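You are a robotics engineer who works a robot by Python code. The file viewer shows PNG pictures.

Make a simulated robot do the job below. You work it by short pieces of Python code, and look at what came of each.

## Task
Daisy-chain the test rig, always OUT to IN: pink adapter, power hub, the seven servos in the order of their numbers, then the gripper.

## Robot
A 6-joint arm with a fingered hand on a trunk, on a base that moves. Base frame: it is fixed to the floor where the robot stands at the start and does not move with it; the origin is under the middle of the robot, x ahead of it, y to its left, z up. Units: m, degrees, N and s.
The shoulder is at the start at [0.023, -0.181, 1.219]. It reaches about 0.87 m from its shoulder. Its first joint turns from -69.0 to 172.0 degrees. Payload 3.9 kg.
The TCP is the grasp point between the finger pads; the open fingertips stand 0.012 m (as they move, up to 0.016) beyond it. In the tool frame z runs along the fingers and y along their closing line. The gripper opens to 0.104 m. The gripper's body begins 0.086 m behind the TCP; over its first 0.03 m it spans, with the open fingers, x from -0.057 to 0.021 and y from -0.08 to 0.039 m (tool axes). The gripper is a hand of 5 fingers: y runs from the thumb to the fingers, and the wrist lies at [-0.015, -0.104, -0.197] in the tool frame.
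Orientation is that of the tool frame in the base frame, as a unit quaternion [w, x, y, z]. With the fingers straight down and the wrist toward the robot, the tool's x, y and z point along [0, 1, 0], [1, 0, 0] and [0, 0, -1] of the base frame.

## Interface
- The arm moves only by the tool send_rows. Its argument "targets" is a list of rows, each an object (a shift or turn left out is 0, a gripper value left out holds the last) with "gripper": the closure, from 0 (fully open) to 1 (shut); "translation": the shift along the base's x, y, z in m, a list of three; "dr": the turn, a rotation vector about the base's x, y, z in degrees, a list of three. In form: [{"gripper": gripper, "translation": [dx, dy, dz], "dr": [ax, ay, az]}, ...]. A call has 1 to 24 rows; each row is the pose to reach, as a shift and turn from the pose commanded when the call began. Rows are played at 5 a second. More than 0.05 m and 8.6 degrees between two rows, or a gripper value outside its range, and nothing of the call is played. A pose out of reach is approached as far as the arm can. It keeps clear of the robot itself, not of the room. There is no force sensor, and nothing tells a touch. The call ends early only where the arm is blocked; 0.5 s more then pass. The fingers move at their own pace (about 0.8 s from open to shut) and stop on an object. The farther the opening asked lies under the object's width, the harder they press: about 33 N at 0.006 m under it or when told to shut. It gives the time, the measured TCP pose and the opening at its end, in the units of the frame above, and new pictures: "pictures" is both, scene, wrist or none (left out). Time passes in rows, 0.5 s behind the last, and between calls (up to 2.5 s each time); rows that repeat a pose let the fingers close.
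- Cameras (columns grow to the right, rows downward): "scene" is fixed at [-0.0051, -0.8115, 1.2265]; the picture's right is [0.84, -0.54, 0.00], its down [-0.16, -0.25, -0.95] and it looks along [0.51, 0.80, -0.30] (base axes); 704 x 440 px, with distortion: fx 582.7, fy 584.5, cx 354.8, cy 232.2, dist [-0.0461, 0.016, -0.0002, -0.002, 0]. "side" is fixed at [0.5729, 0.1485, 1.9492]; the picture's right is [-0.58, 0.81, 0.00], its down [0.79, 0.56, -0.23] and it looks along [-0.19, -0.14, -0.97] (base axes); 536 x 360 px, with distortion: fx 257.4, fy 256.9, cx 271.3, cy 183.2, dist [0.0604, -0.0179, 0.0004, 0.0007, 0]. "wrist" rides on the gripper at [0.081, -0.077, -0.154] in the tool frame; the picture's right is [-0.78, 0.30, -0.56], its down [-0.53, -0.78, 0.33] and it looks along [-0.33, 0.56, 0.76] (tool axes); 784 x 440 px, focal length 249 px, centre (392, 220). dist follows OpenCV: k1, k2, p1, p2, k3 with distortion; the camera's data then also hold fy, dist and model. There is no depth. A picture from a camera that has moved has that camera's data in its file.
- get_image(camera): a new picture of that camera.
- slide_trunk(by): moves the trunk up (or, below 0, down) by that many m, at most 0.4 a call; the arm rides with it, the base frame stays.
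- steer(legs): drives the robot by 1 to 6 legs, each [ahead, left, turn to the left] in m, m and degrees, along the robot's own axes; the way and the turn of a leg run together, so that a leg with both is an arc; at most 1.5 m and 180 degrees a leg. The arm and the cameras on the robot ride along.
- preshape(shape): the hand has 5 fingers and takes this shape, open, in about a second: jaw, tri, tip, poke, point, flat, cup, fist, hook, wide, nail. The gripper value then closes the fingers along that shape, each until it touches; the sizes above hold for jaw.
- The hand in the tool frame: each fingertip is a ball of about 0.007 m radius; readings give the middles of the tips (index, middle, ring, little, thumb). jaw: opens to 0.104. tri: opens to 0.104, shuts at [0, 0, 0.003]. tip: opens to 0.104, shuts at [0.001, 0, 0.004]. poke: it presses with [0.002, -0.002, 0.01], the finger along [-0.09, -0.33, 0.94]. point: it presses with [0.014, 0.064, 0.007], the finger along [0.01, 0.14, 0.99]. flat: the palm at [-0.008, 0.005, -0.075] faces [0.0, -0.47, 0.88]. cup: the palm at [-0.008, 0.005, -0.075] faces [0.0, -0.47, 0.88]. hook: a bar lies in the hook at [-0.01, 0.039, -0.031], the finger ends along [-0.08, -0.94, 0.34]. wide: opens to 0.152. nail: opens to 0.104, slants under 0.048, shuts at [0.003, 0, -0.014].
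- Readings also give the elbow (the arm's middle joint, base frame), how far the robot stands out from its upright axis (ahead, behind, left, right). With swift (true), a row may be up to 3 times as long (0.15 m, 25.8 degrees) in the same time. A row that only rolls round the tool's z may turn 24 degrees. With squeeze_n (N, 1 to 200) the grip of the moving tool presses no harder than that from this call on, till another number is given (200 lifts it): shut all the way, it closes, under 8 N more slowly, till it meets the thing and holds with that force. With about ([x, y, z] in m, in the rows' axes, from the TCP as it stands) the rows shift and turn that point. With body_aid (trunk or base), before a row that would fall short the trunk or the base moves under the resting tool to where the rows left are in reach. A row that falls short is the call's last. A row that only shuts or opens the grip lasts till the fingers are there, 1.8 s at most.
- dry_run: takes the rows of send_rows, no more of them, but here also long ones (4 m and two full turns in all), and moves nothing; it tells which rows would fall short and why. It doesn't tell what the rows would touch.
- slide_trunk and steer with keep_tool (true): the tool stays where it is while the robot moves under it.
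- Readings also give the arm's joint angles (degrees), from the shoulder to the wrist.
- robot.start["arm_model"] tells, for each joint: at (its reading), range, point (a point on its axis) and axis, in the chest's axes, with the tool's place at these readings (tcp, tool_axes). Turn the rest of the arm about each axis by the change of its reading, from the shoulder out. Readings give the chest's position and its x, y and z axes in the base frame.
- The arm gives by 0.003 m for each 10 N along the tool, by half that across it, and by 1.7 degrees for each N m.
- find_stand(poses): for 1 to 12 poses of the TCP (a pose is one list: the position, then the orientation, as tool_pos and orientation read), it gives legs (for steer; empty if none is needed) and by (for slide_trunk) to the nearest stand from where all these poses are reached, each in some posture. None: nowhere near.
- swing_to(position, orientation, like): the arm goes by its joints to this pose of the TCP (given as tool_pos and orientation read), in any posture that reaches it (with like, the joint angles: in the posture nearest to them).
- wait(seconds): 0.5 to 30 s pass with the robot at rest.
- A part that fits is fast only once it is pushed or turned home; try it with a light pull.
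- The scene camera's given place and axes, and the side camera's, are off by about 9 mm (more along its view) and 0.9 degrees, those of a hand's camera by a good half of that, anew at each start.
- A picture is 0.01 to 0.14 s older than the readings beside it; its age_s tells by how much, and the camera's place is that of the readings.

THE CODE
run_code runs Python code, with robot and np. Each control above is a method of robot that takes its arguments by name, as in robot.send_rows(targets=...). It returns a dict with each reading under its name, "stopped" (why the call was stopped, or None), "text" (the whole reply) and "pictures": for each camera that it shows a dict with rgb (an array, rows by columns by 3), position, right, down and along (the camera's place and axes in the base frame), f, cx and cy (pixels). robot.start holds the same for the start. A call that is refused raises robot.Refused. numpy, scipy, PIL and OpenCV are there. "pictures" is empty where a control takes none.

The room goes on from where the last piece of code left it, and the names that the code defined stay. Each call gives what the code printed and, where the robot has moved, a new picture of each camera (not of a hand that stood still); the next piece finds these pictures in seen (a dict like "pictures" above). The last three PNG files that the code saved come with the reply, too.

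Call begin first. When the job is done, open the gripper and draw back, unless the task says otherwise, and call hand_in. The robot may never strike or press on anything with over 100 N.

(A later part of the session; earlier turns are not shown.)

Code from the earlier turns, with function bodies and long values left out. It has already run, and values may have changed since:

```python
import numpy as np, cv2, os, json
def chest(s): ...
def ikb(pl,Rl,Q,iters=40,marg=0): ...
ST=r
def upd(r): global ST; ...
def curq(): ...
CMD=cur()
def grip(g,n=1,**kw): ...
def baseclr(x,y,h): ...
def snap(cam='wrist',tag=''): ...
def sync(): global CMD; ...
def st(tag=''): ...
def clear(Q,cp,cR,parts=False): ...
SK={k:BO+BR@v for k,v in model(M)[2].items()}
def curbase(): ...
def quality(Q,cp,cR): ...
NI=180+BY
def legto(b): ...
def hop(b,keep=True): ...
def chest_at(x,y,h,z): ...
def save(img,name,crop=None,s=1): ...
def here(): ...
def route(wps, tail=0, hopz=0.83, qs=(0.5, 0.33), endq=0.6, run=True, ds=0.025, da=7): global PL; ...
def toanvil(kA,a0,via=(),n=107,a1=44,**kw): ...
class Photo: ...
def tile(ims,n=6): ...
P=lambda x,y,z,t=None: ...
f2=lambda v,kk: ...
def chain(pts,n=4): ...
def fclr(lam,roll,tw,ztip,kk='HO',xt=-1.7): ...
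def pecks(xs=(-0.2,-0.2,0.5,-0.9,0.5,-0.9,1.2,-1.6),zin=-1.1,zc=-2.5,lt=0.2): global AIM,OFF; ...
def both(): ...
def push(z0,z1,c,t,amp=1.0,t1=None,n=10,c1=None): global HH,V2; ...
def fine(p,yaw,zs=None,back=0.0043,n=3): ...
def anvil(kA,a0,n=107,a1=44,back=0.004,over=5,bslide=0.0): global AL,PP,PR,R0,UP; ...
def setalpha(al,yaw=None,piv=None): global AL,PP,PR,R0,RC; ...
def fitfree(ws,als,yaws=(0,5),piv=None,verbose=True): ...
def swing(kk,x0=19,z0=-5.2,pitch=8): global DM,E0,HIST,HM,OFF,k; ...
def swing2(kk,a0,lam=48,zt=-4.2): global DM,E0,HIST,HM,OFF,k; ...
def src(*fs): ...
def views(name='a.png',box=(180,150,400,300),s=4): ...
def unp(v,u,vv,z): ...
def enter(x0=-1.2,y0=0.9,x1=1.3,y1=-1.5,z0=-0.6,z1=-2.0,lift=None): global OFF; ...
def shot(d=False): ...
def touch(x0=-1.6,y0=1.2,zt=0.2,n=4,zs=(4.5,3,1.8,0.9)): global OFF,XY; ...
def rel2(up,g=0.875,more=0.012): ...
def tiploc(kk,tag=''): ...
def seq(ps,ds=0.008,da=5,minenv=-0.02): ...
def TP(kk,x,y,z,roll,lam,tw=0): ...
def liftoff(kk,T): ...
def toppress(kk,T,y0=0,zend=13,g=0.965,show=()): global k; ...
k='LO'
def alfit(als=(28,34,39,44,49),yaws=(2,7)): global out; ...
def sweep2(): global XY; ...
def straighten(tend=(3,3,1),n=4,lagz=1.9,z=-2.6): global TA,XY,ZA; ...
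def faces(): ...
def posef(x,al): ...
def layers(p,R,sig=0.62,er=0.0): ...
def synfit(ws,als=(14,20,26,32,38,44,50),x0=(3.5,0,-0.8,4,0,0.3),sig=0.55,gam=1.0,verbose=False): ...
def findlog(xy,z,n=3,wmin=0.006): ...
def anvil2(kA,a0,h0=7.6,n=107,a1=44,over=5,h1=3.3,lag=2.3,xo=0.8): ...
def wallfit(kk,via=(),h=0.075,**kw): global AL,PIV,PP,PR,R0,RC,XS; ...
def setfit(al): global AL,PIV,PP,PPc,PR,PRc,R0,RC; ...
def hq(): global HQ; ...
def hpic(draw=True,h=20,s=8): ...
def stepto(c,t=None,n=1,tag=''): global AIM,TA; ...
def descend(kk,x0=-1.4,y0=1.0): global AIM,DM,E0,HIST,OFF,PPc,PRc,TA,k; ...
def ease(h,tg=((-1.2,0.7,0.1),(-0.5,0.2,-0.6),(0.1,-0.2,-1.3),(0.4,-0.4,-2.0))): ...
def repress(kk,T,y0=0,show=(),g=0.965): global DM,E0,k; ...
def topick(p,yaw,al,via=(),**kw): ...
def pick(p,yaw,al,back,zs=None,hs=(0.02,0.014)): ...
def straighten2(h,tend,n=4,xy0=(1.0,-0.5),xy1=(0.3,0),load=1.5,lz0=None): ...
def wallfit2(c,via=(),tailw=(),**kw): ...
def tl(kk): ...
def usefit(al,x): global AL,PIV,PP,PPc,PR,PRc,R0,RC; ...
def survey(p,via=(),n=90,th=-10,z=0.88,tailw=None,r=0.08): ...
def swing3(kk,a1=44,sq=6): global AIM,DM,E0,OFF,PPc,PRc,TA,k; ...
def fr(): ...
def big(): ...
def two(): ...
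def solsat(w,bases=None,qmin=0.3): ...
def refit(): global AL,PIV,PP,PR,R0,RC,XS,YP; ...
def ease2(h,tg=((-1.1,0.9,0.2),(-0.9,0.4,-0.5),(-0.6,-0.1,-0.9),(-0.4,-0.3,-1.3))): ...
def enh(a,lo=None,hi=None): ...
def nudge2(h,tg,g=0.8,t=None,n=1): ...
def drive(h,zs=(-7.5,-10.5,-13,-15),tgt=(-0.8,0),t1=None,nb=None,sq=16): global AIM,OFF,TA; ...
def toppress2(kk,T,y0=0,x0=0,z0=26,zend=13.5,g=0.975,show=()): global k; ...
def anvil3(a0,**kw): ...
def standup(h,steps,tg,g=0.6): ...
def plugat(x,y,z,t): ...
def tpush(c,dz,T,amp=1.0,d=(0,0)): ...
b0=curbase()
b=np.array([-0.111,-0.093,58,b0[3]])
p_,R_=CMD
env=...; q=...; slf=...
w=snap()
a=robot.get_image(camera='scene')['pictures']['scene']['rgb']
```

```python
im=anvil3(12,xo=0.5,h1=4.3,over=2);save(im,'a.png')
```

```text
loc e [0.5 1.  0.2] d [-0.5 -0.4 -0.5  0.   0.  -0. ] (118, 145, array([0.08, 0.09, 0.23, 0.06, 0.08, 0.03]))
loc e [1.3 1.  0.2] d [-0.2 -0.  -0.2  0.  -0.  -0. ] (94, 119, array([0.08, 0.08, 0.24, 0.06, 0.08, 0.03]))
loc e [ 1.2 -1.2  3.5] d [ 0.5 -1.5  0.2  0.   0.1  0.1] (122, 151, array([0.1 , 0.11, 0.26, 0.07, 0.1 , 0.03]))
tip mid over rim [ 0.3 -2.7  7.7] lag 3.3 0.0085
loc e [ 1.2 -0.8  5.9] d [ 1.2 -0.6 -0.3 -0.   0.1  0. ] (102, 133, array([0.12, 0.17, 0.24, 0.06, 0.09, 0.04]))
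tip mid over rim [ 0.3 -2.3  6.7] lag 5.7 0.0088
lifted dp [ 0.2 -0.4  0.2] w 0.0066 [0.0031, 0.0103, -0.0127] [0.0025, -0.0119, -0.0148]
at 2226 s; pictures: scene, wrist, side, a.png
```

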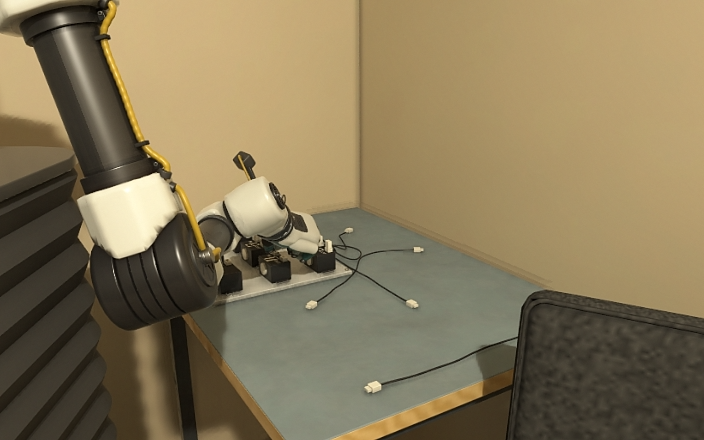

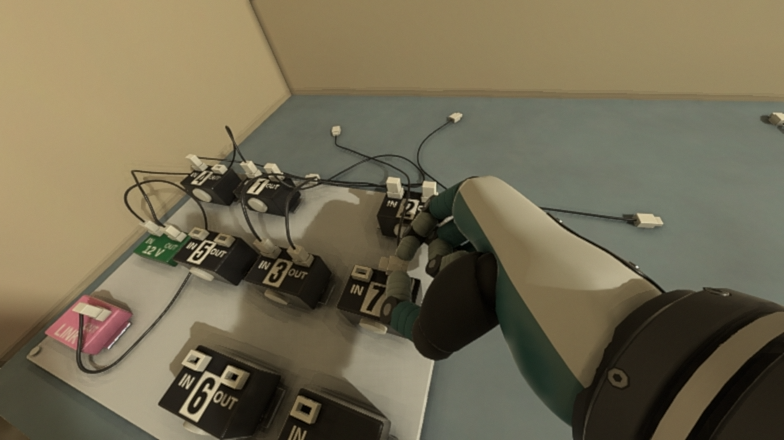

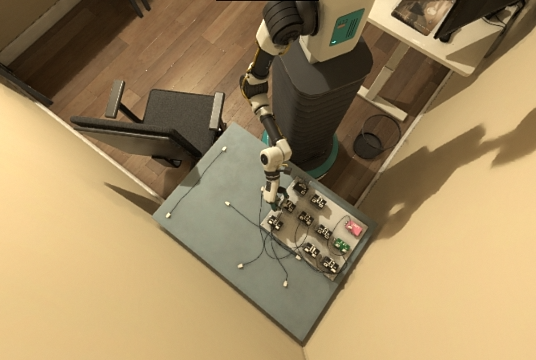

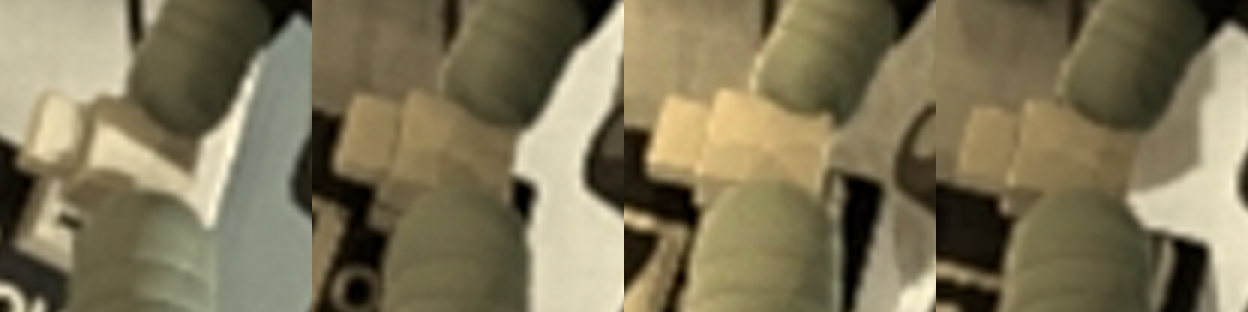

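```python
SK['A']=SK['7O']+[0.002,0,0]
im=anvil2('A',34,h0=6.8,n=89,h1=4.2,lag=1.6,over=3,xo=0.3,a1=44);save(im,'a.png');del SK['A']
```

```text
loc e [1.  0.6 0. ] d [0.1 0.2 0.2 0.  0.2 0.1] (116, 143, array([0.13, 0.14, 0.27, 0.07, 0.1 , 0.03]))
loc e [ 1.5 -0.1  0.5] d [ 0.1 -0.5 -0.2 -0.1  0.1  0.1] (122, 158, array([0.13, 0.13, 0.32, 0.09, 0.11, 0.04]))
loc e [ 1.2 -0.   2.7] d [ 1.1 -2.3  1.  -0.   0.1  0.1] (113, 145, array([0.1 , 0.17, 0.25, 0.06, 0.09, 0.04]))
tip mid over rim [-0.  -0.6  6.4] lag 2.4 0.0084
loc e [ 1.2 -0.   4.5] d [ 1.1 -1.2 -0.5  0.   0.2  0.2] (99, 129, array([0.13, 0.17, 0.24, 0.06, 0.1 , 0.04]))
tip mid over rim [-0.  -0.6  6. ] lag 4.3 0.0084
lifted dp [-0.2 -0.   0.8] w 0.0067 [0.0043, 0.0099, -0.0128] [0.0018, -0.012, -0.0149]
at 2236 s; pictures: scene, wrist, side, a.png
```

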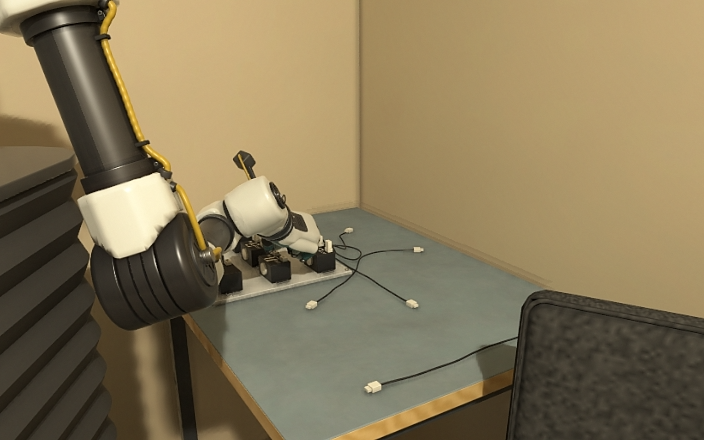

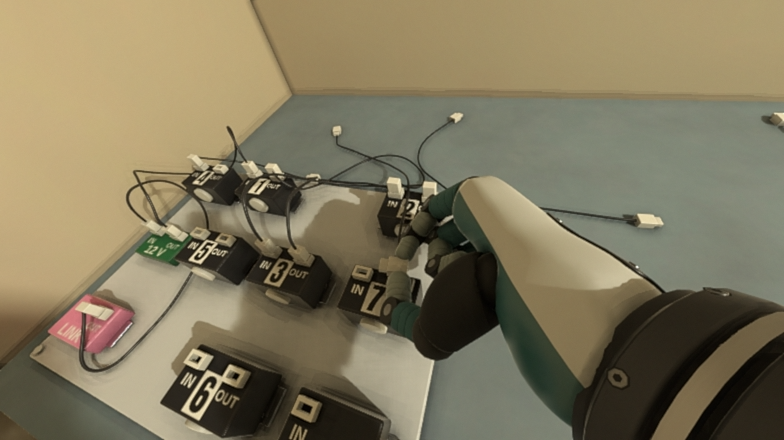

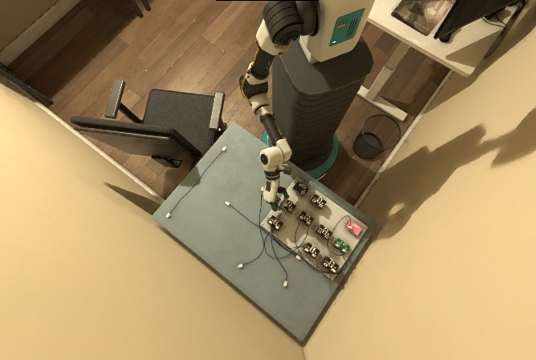

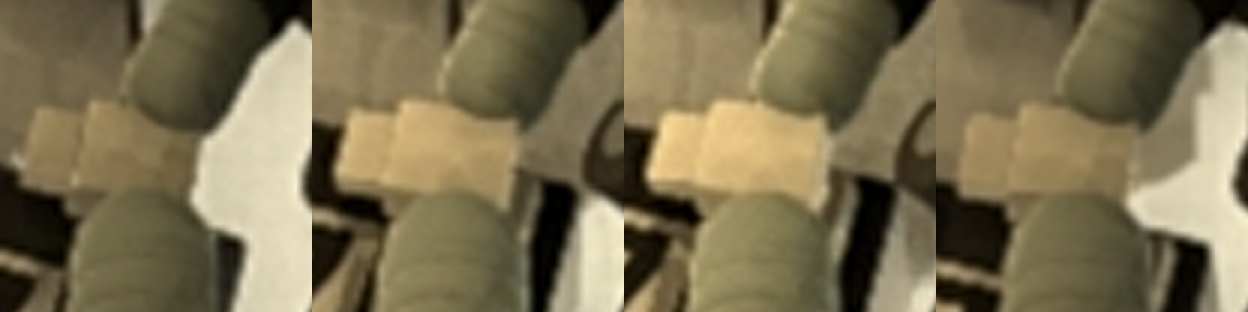

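```python
ZP=-1.8
im=wallfit2((0.49,0.24,0.975),via=[[0.44,0.10,0.92,92,-40],[0.49,0.14,0.97,110,-20],[0.50,0.19,0.985,145,10]],tailw=tl('5I'));save(im,'a.png')
```

```text
base [-0.1  -0.09 57.4   1.33] poses 0 7 u 1.3 [-13.  17. 100. -10. -36.  91.] [ 19.  22.  95.  14. -77.  27.]
base [-0.25 -0.1  67.73  1.25] poses 7 25 u 1.3 [ 26.  51.  79.  39. -71.  27.] [ 33.  16.  59.  -9. -37. -35.]
planned in 12 s
hop to [-0.249 -0.098 67.7    1.25 ] want [-0.246 -0.095 67.729  1.25 ] u 0.94 tool moved [ 4.5 -2.3  1.6] q [ 28.  50.  78.  38. -72.  27.]
hover dp [-0.2  0.2 -0.1] w 0.0066 [0.0043, 0.0099, -0.0128] [0.0025, -0.0123, -0.0151]
26:446 32:395 38:377 44:343 50:297 56:366 | alpha 49.4 x [ 2.4  0.8 -0.6  6.7  5.3  0.6]
YP 1.1999999999999997
at 2249 s; pictures: scene, wrist, side, a.png
```

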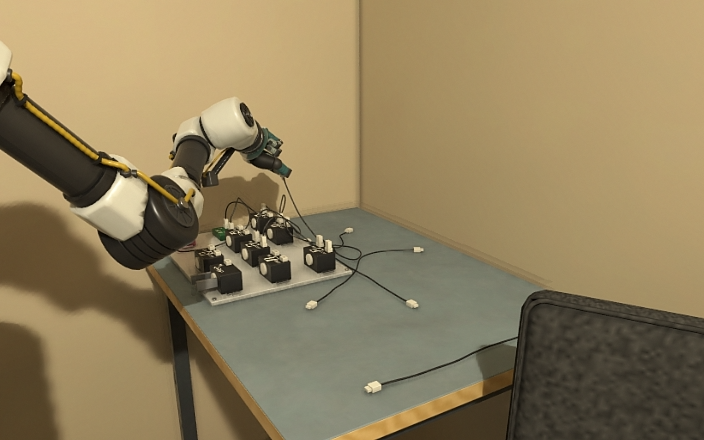

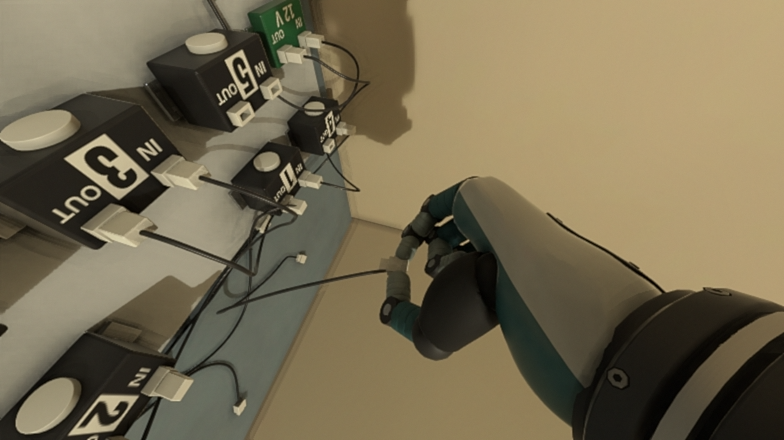

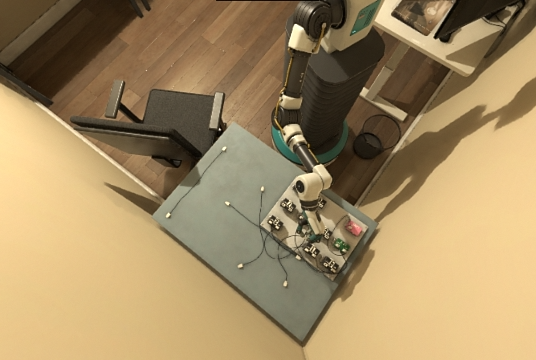

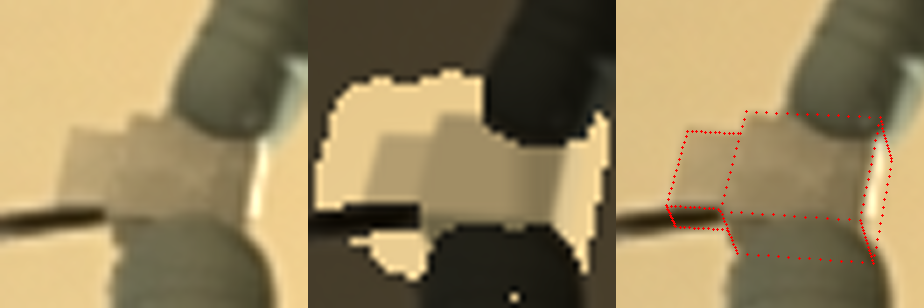

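```python
usefit(48.5,[2.4,0.7,-0.8,6.0,4.0,0.7])
route([[0.45,0.31,0.955,NI,42],[0.425,0.322,0.92,NI,38]]+tl('5I'),tail=2,hopz=0.86);st('over')
TI=(6,17,0);h=descend('5I',x0=-1.5,y0=1.0);save(np.hstack([big(),cv2.resize(hpic(False,48,8),(768,768))]),'a.png')
```

```text
same stand, u 1.3
planned in 0 s
over dp [ 0.2 -0.1 -0.4] w 0.0066 [0.0043, 0.0099, -0.0128] [0.0025, -0.0123, -0.0151]
loc e [-0.5  0.4 -1.4] d [-0.3 -1.2  1.7  0.  -0.   0. ] (37, 49, array([0.17, 0.1 , 0.23, 0.1 , 0.1 , 0.06]))
 aim [-1.5  1.   9. ] hand [-1.2   0.07  8.69] lag [ 0.3 -0.9 -0.3] 38 0.0066
 aim [-1.7  1.7  5.9] hand [-2.18  1.2   5.35] lag [-0.4 -0.5 -0.6] 32 0.0066
 aim [-1.2  1.6  3.9] hand [-1.5   0.48  2.73] lag [-0.3 -1.1 -1.2] 32 0.0066
 aim [-1.2  2.   3. ] hand [-1.64  0.53  2.35] lag [-0.4 -1.4 -0.7] 31 0.0066
 aim [-1.1  2.3  2.5] hand [-1.53  1.13  1.24] lag [-0.4 -1.2 -1.3] 30 0.0066
 aim [-1.1  2.2  2.9] hand [-1.44  1.61  2.08] lag [-0.4 -0.6 -0.8] 27 0.0066
 aim [-1.1  1.8  2.6] hand [-1.48  1.72  2.11] lag [-0.4 -0.1 -0.5] 30 0.0066
at 2258 s; pictures: scene, wrist, side, a.png
```

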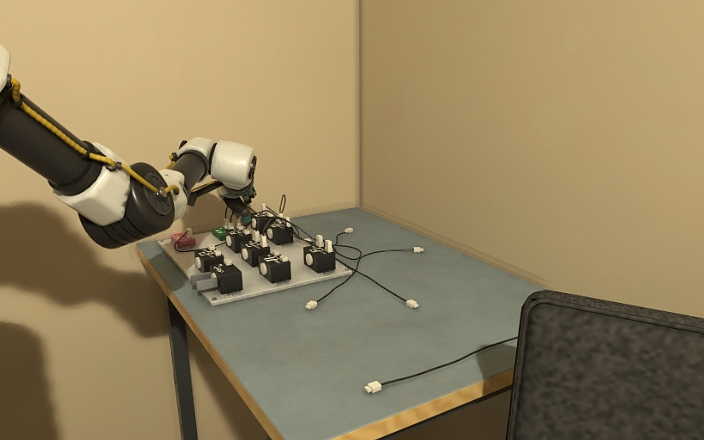

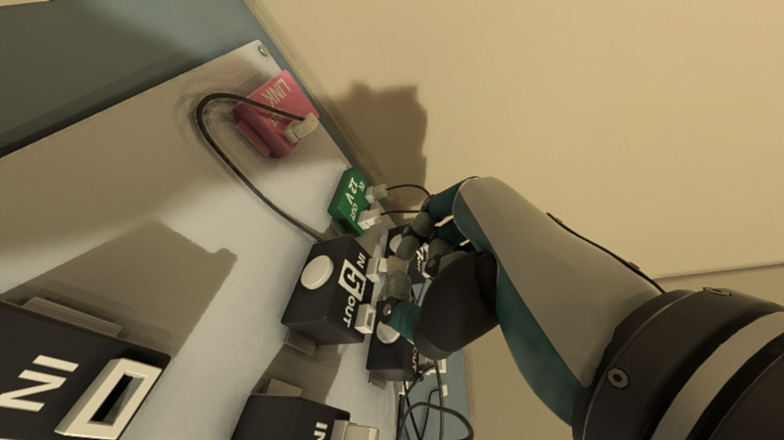

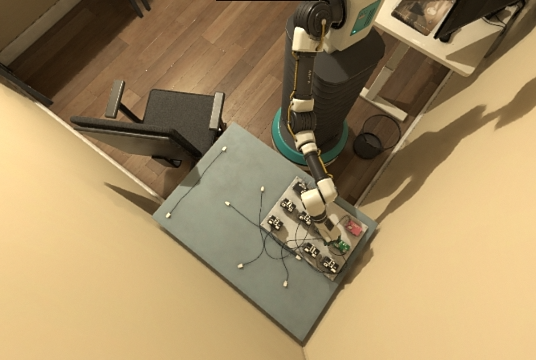

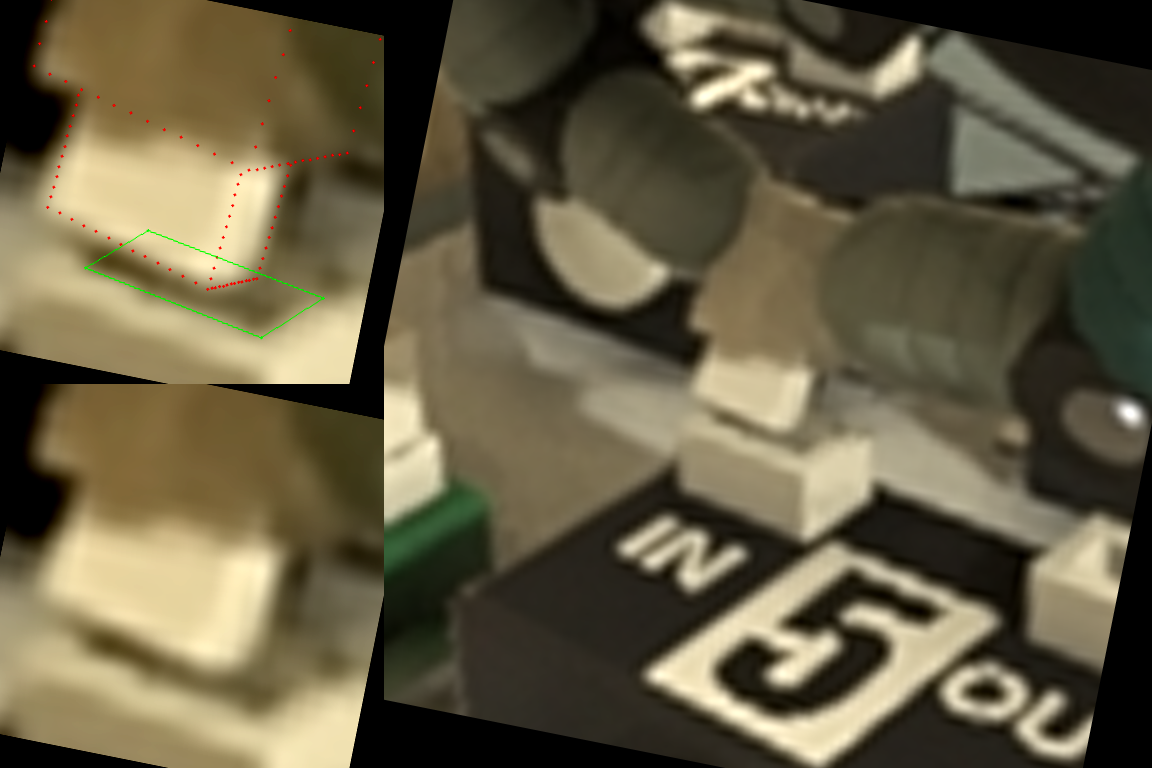

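```python
h,im=ease2(h,tg=((-1.2,0.8,0.5),(-1.0,0.4,-0.5),(-0.8,0.1,-1.2)));save(im,'a.png')
```

```text
aim [-0.8  0.9  1. ] hand [-0.98  0.62 -0.11] lag [-0.1 -0.2 -1.1] 30 0.0066
 aim [-0.7  0.6  0.3] hand [-0.6  -0.38 -0.32] lag [ 0.1 -0.9 -0.6] 28 0.0066
 aim [-0.7  0.6 -0.4] hand [-0.16  0.1  -0.89] lag [ 0.5 -0.5 -0.5] 31 0.0066
at 2259 s; pictures: scene, wrist, side, a.png
```

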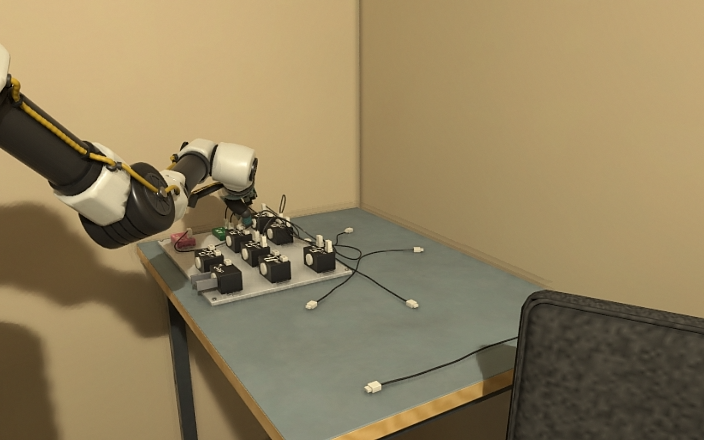

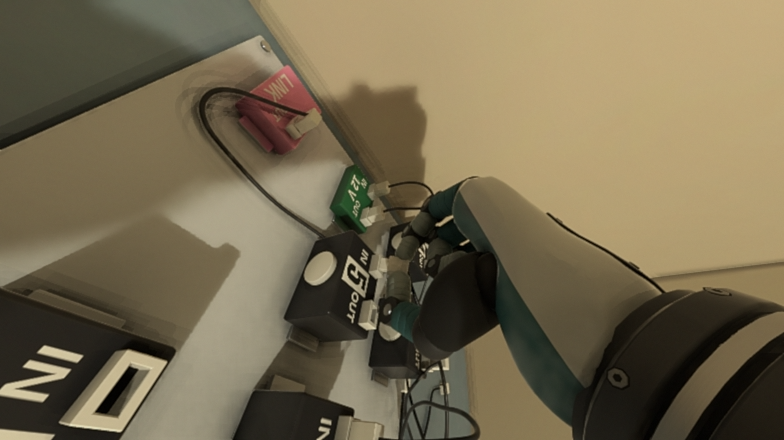

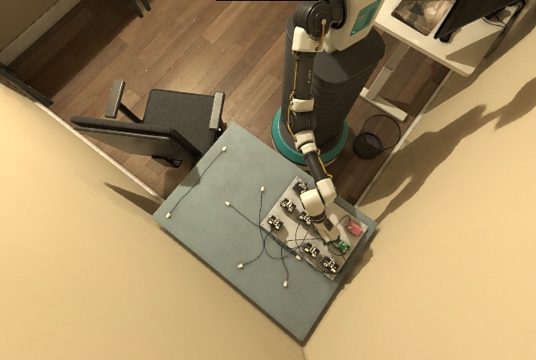

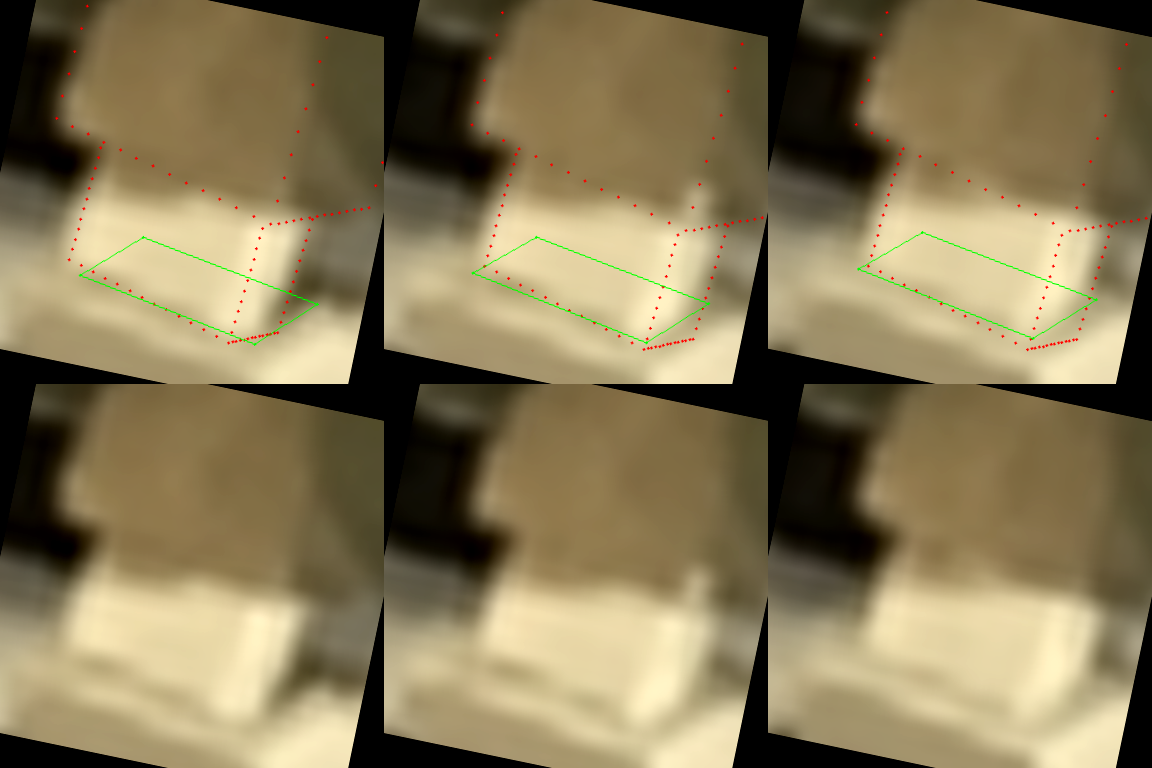

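```python
h,im=standup(h,(((5.5,14,0),-1.2),((4.5,10,0),-0.9),((3.5,6,0),-0.8),((2.5,2,0),-0.8)),(-0.4,0.0));save(im,'a.png');save(np.hstack([f2(HQ['v'],'5I'),f2(HQ['v'],'5O')]),'b.png');r,v2=tiploc(k)
```

```text
aim [-0.8  0.5 -1.6] hand [-0.05 -0.   -1.17] lag [ 0.8 -0.5  0.4] 31 0.0067
 aim [-1.   0.5 -2.5] hand [ 0.07 -0.15 -1.5 ] lag [ 1.1 -0.7  1. ] 27 0.0067
 aim [-1.3  0.6 -3.3] hand [-0.18 -0.42 -1.58] lag [ 1.2 -1.   1.7] 26 0.0067
 aim [-1.5  0.9 -4.1] hand [-0.24  0.01 -2.04] lag [ 1.2 -0.8  2.1] 26 0.0069
 lag [ 1.3 -0.8  2. ] hand [-0.16  0.06 -2.09] (27, 35) [0.27 0.12 0.21] 0.0069
  tips [[0.7, 10.2, 13.9], [1.3, -11.8, 12.6]]
at 2263 s; pictures: scene, wrist, side, a.png, b.png
```

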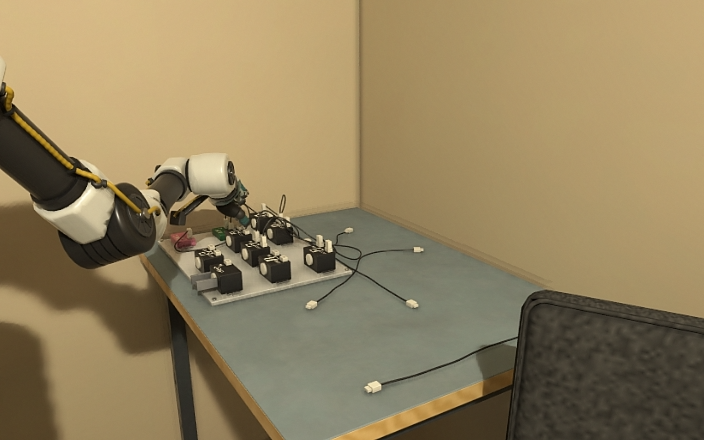

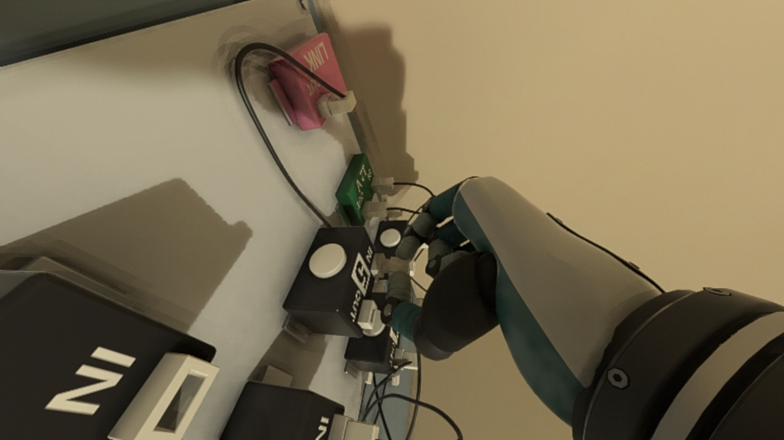

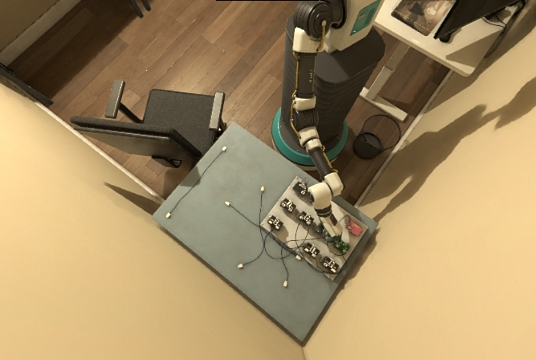

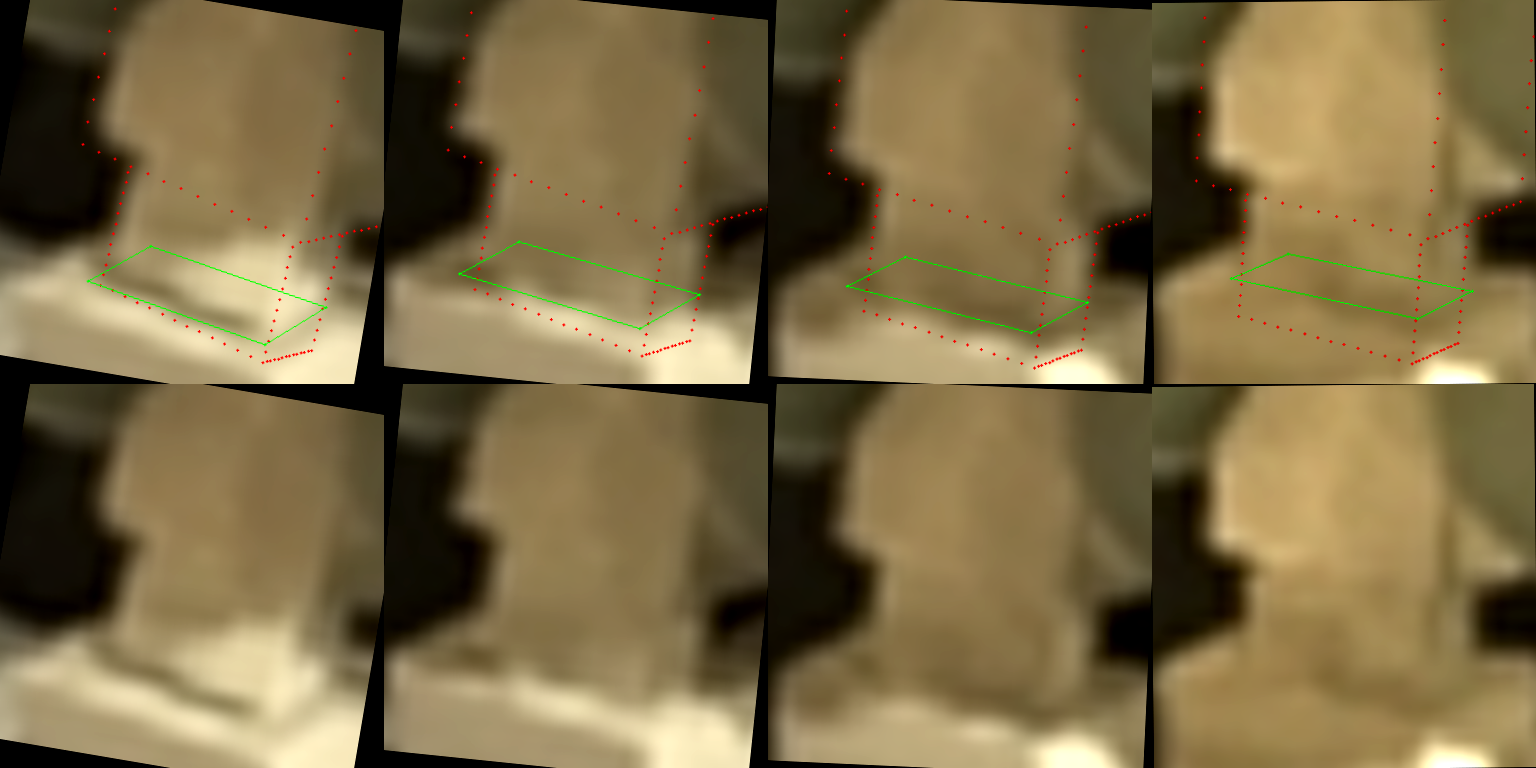

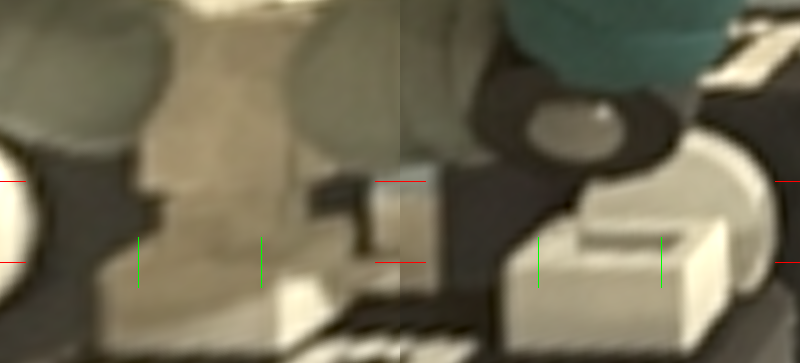

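```python
h,im=drive(h,zs=(-6,-8.5),tgt=(-1.2,0.5),t1=(2,0.5,0),sq=12);save(im,'a.png');r,v2=tiploc(k)
```

```text
push -6.0 lag [ 0.7 -1.   2.5] hand [-1.58  0.4  -3.48] (19, 26) [0.48 0.15 0.29] 0.0071
push -8.5 lag [-0.1 -1.1  4.2] hand [-2.09  0.36 -4.34] (22, 29) [0.36 0.14 0.25] 0.0072
 lag [-0.1 -1.1  4.2] hand [-2.09  0.38 -4.37] (21, 28) [0.36 0.14 0.25] 0.0072
  tips [[-2.0, 10.5, 12.9], [-0.9, -12.1, 11.4]]
at 2268 s; pictures: scene, wrist, side, a.png
```

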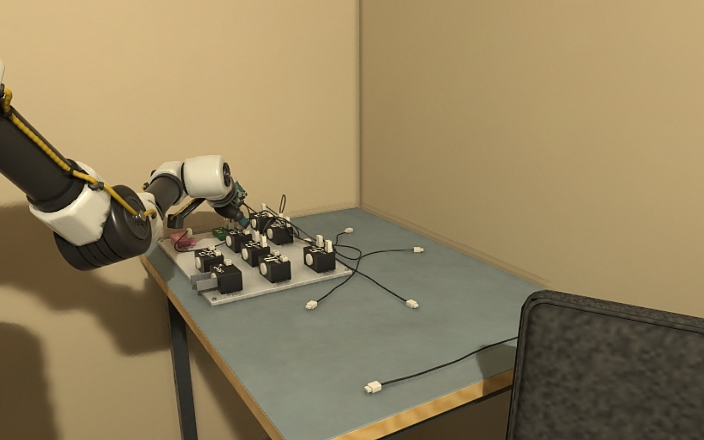

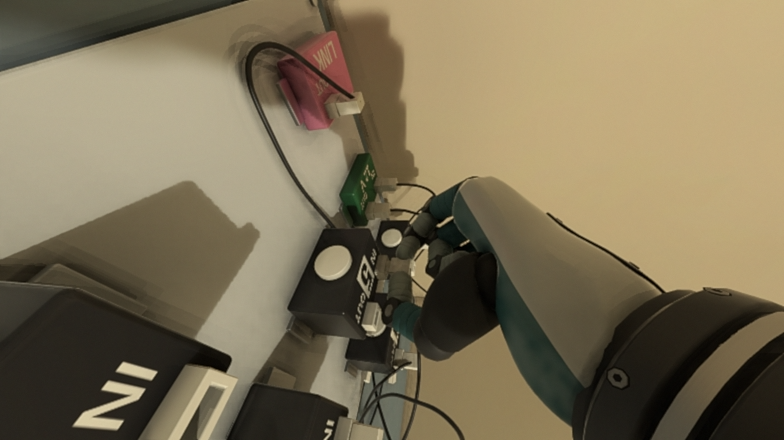

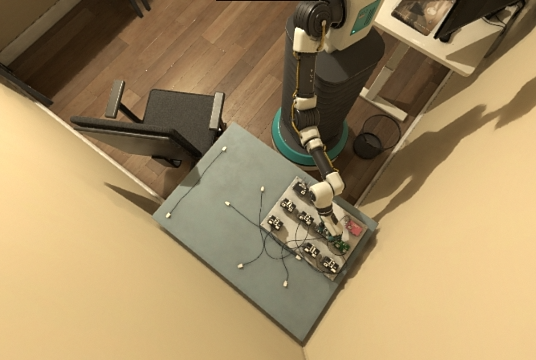

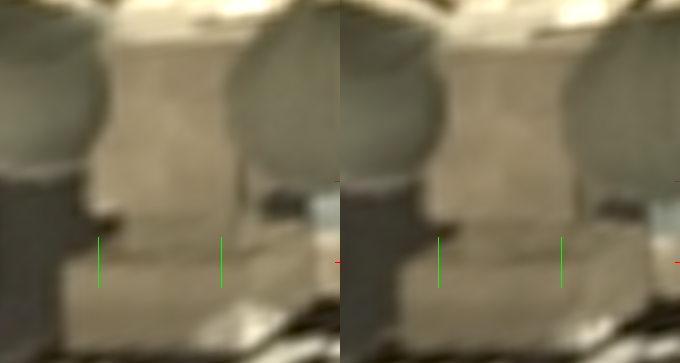

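```python
h,im=drive(h,zs=(-10.5,-12.5),tgt=(-1.1,0.3),t1=(1.5,0.5,0),sq=13);save(im,'a.png');r,v2=tiploc(k)
```

```text
push -10.5 lag [-0.7 -1.   5.5] hand [-1.77  0.37 -5.  ] (21, 28) [0.35 0.17 0.28] 0.0071
push -12.5 lag [-1. -1.  7.] hand [-1.49  0.35 -5.5 ] (21, 28) [0.38 0.12 0.28] 0.0074
 lag [-1. -1.  7.] hand [-1.49  0.35 -5.5 ] (20, 27) [0.38 0.12 0.28] 0.0074
  tips [[-2.0, 10.7, 9.8], [-0.3, -12.0, 10.4]]
at 2273 s; pictures: scene, wrist, side, a.png
```

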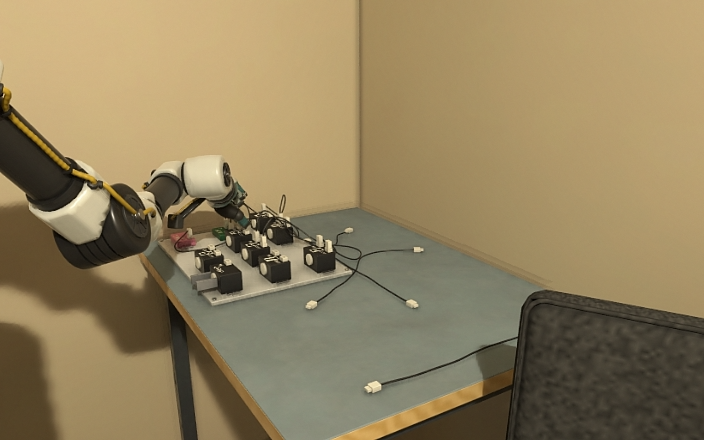

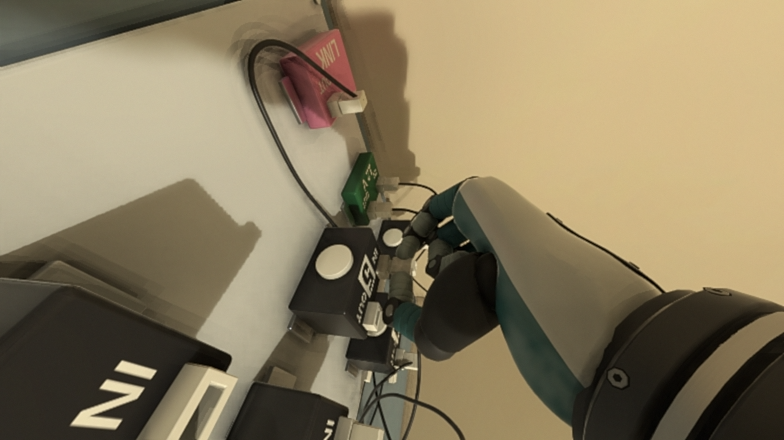

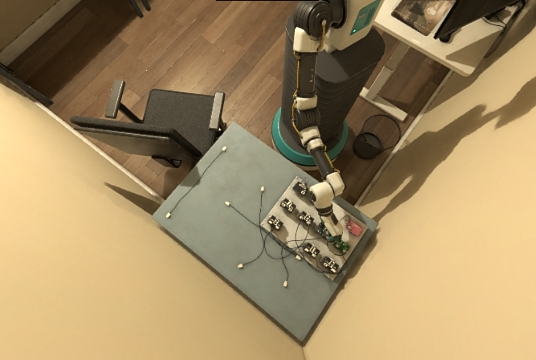

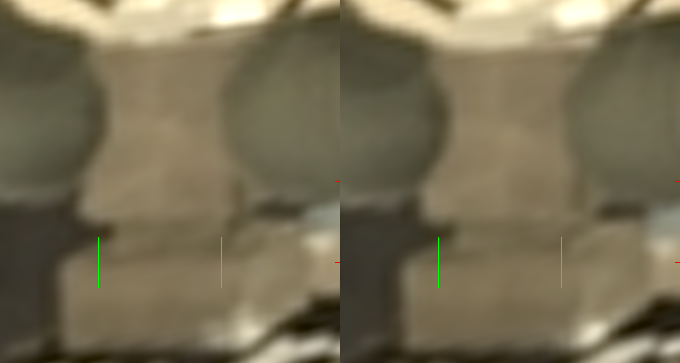

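```python
h=stepto(np.r_[AIM[:2]+[0.2,-0.5],-5.6],n=3);grip(1.0,3,squeeze_n=1.5)
h=stepto(AIM+[0.8,0,3.8],(2,2,-1),n=4);r,v2=tiploc(k);a=f2(v2,k)[:,40:380]
grip(1.0,3,squeeze_n=20);r,v2=tiploc(k);b=f2(v2,k)[:,40:380];save(np.hstack([a,b]),'a.png')
```

```text
aim [-0.3  0.8 -5.6] hand [-1.67  0.16 -5.12] lag [-1.4 -0.6  0.4] 19 0.007
 aim [ 0.5  0.8 -1.8] hand [ 0.26 -0.08 -2.89] lag [-0.3 -0.8 -1.1] 23 0.0081
 lag [-0.3 -0.8 -1.1] hand [ 0.23 -0.08 -2.88] (23, 33) [0.34 0.15 0.25] 0.0081
  tips [[1.1, 11.6, 13.5], [0.1, -13.0, 11.8]]
 lag [ 0.1 -1.  -0.7] hand [ 0.6  -0.27 -2.53] (24, 33) [0.31 0.14 0.22] 0.0065
  tips [[0.3, 10.0, 12.2], [0.8, -11.9, 11.9]]
at 2277 s; pictures: scene, wrist, side, a.png
```

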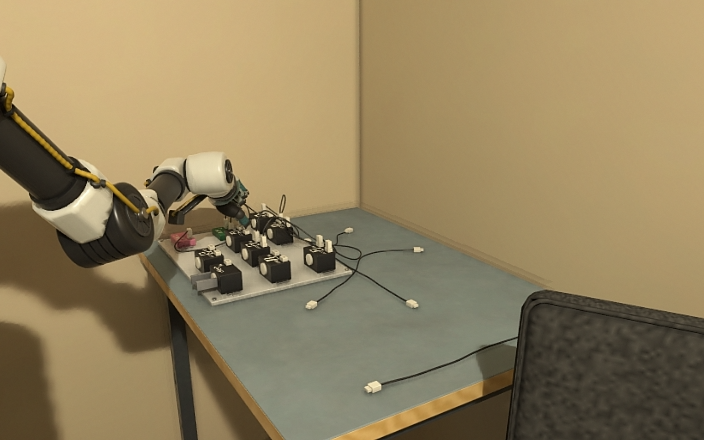

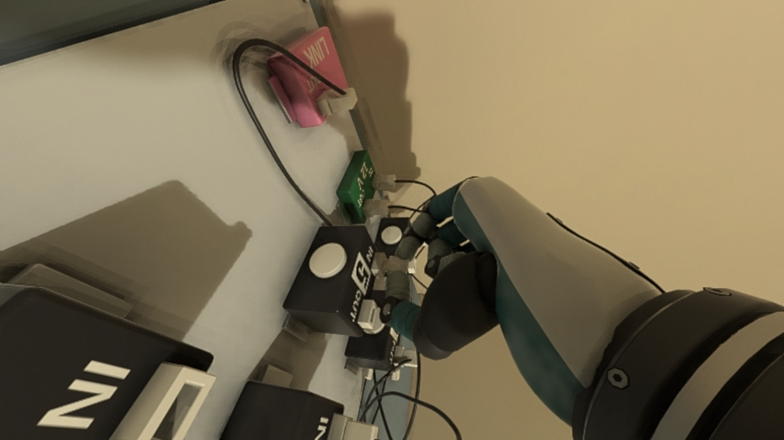

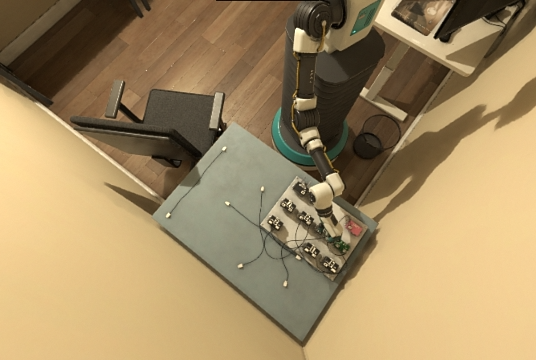

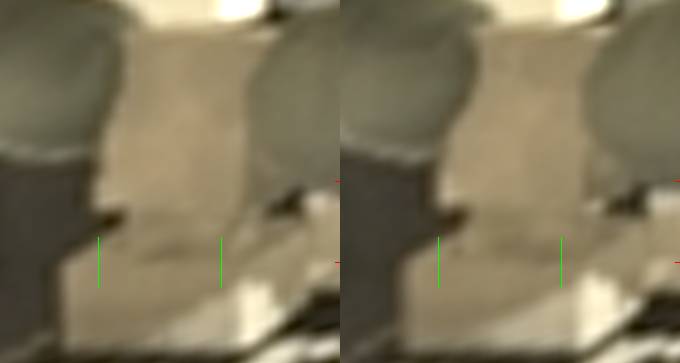

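```python
h=hq();h,im=drive(h,zs=(-6,-9,-11.5),tgt=(-0.6,0.5),t1=(2,1.5,-1),sq=20);save(im,'a.png');r,v2=tiploc(k)
```

```text
push -6.0 lag [-0.1 -1.3  2.5] hand [-0.71  0.16 -3.4 ] (22, 30) [0.33 0.14 0.26] 0.0058
push -9.0 lag [-0.  -1.5  5. ] hand [-0.55  0.23 -3.91] (22, 29) [0.33 0.13 0.25] 0.0063
push -11.5 lag [ 0.2 -1.6  6.9] hand [-0.32  0.47 -4.64] (21, 27) [0.32 0.15 0.24] 0.0066
 lag [ 0.2 -1.6  6.9] hand [-0.32  0.47 -4.64] (22, 27) [0.32 0.15 0.24] 0.0066
  tips [[0.2, 10.7, 11.3], [0.9, -11.6, 11.7]]
at 2285 s; pictures: scene, wrist, side, a.png
```

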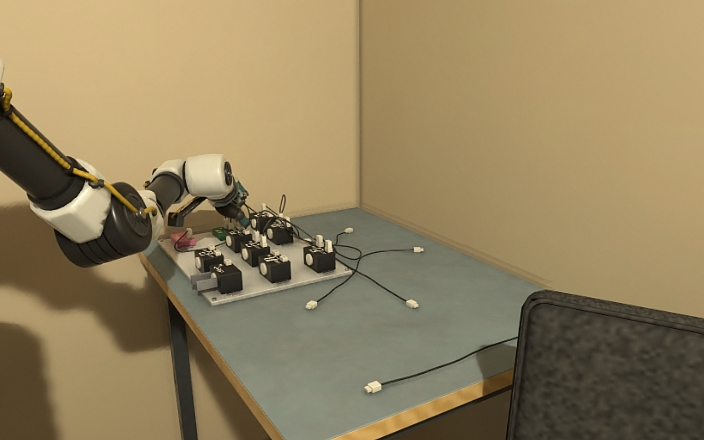

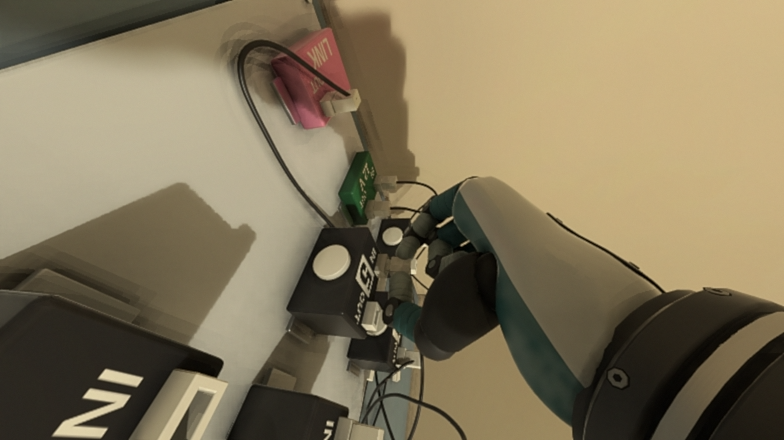

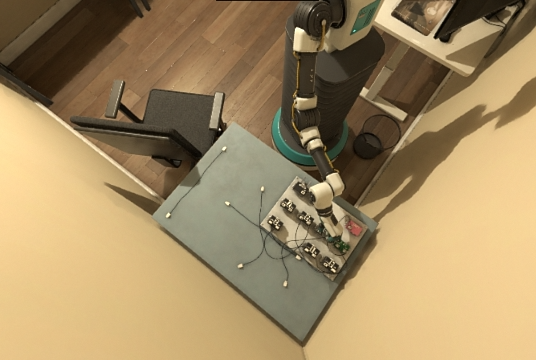

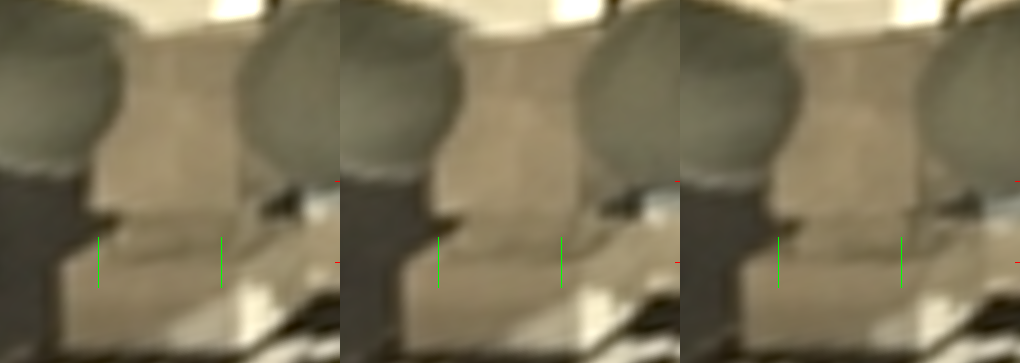

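```python
h,im=drive(h,zs=(-10,-11),tgt=(-2.7,0.1),t1=(2,-1,-1),sq=17);save(im,'a.png');r,v2=tiploc(k);hq();save(enh(hpic(False,28,12)),'b.png')
```

```text
push -10.0 lag [ 1.  -1.4  4.8] hand [-0.99  0.38 -5.17] (18, 24) [0.39 0.15 0.25] 0.0063
push -11.0 lag [ 2.  -1.   5.6] hand [-1.19  0.46 -5.5 ] (20, 27) [0.37 0.11 0.24] 0.0062
 lag [ 2.  -1.1  5.6] hand [-1.25  0.44 -5.45] (17, 25) [0.41 0.13 0.28] 0.0062
  tips [[-4.0, 10.6, 7.3], [-0.9, -11.6, 11.0]]
at 2289 s; pictures: scene, wrist, side, a.png, b.png
```

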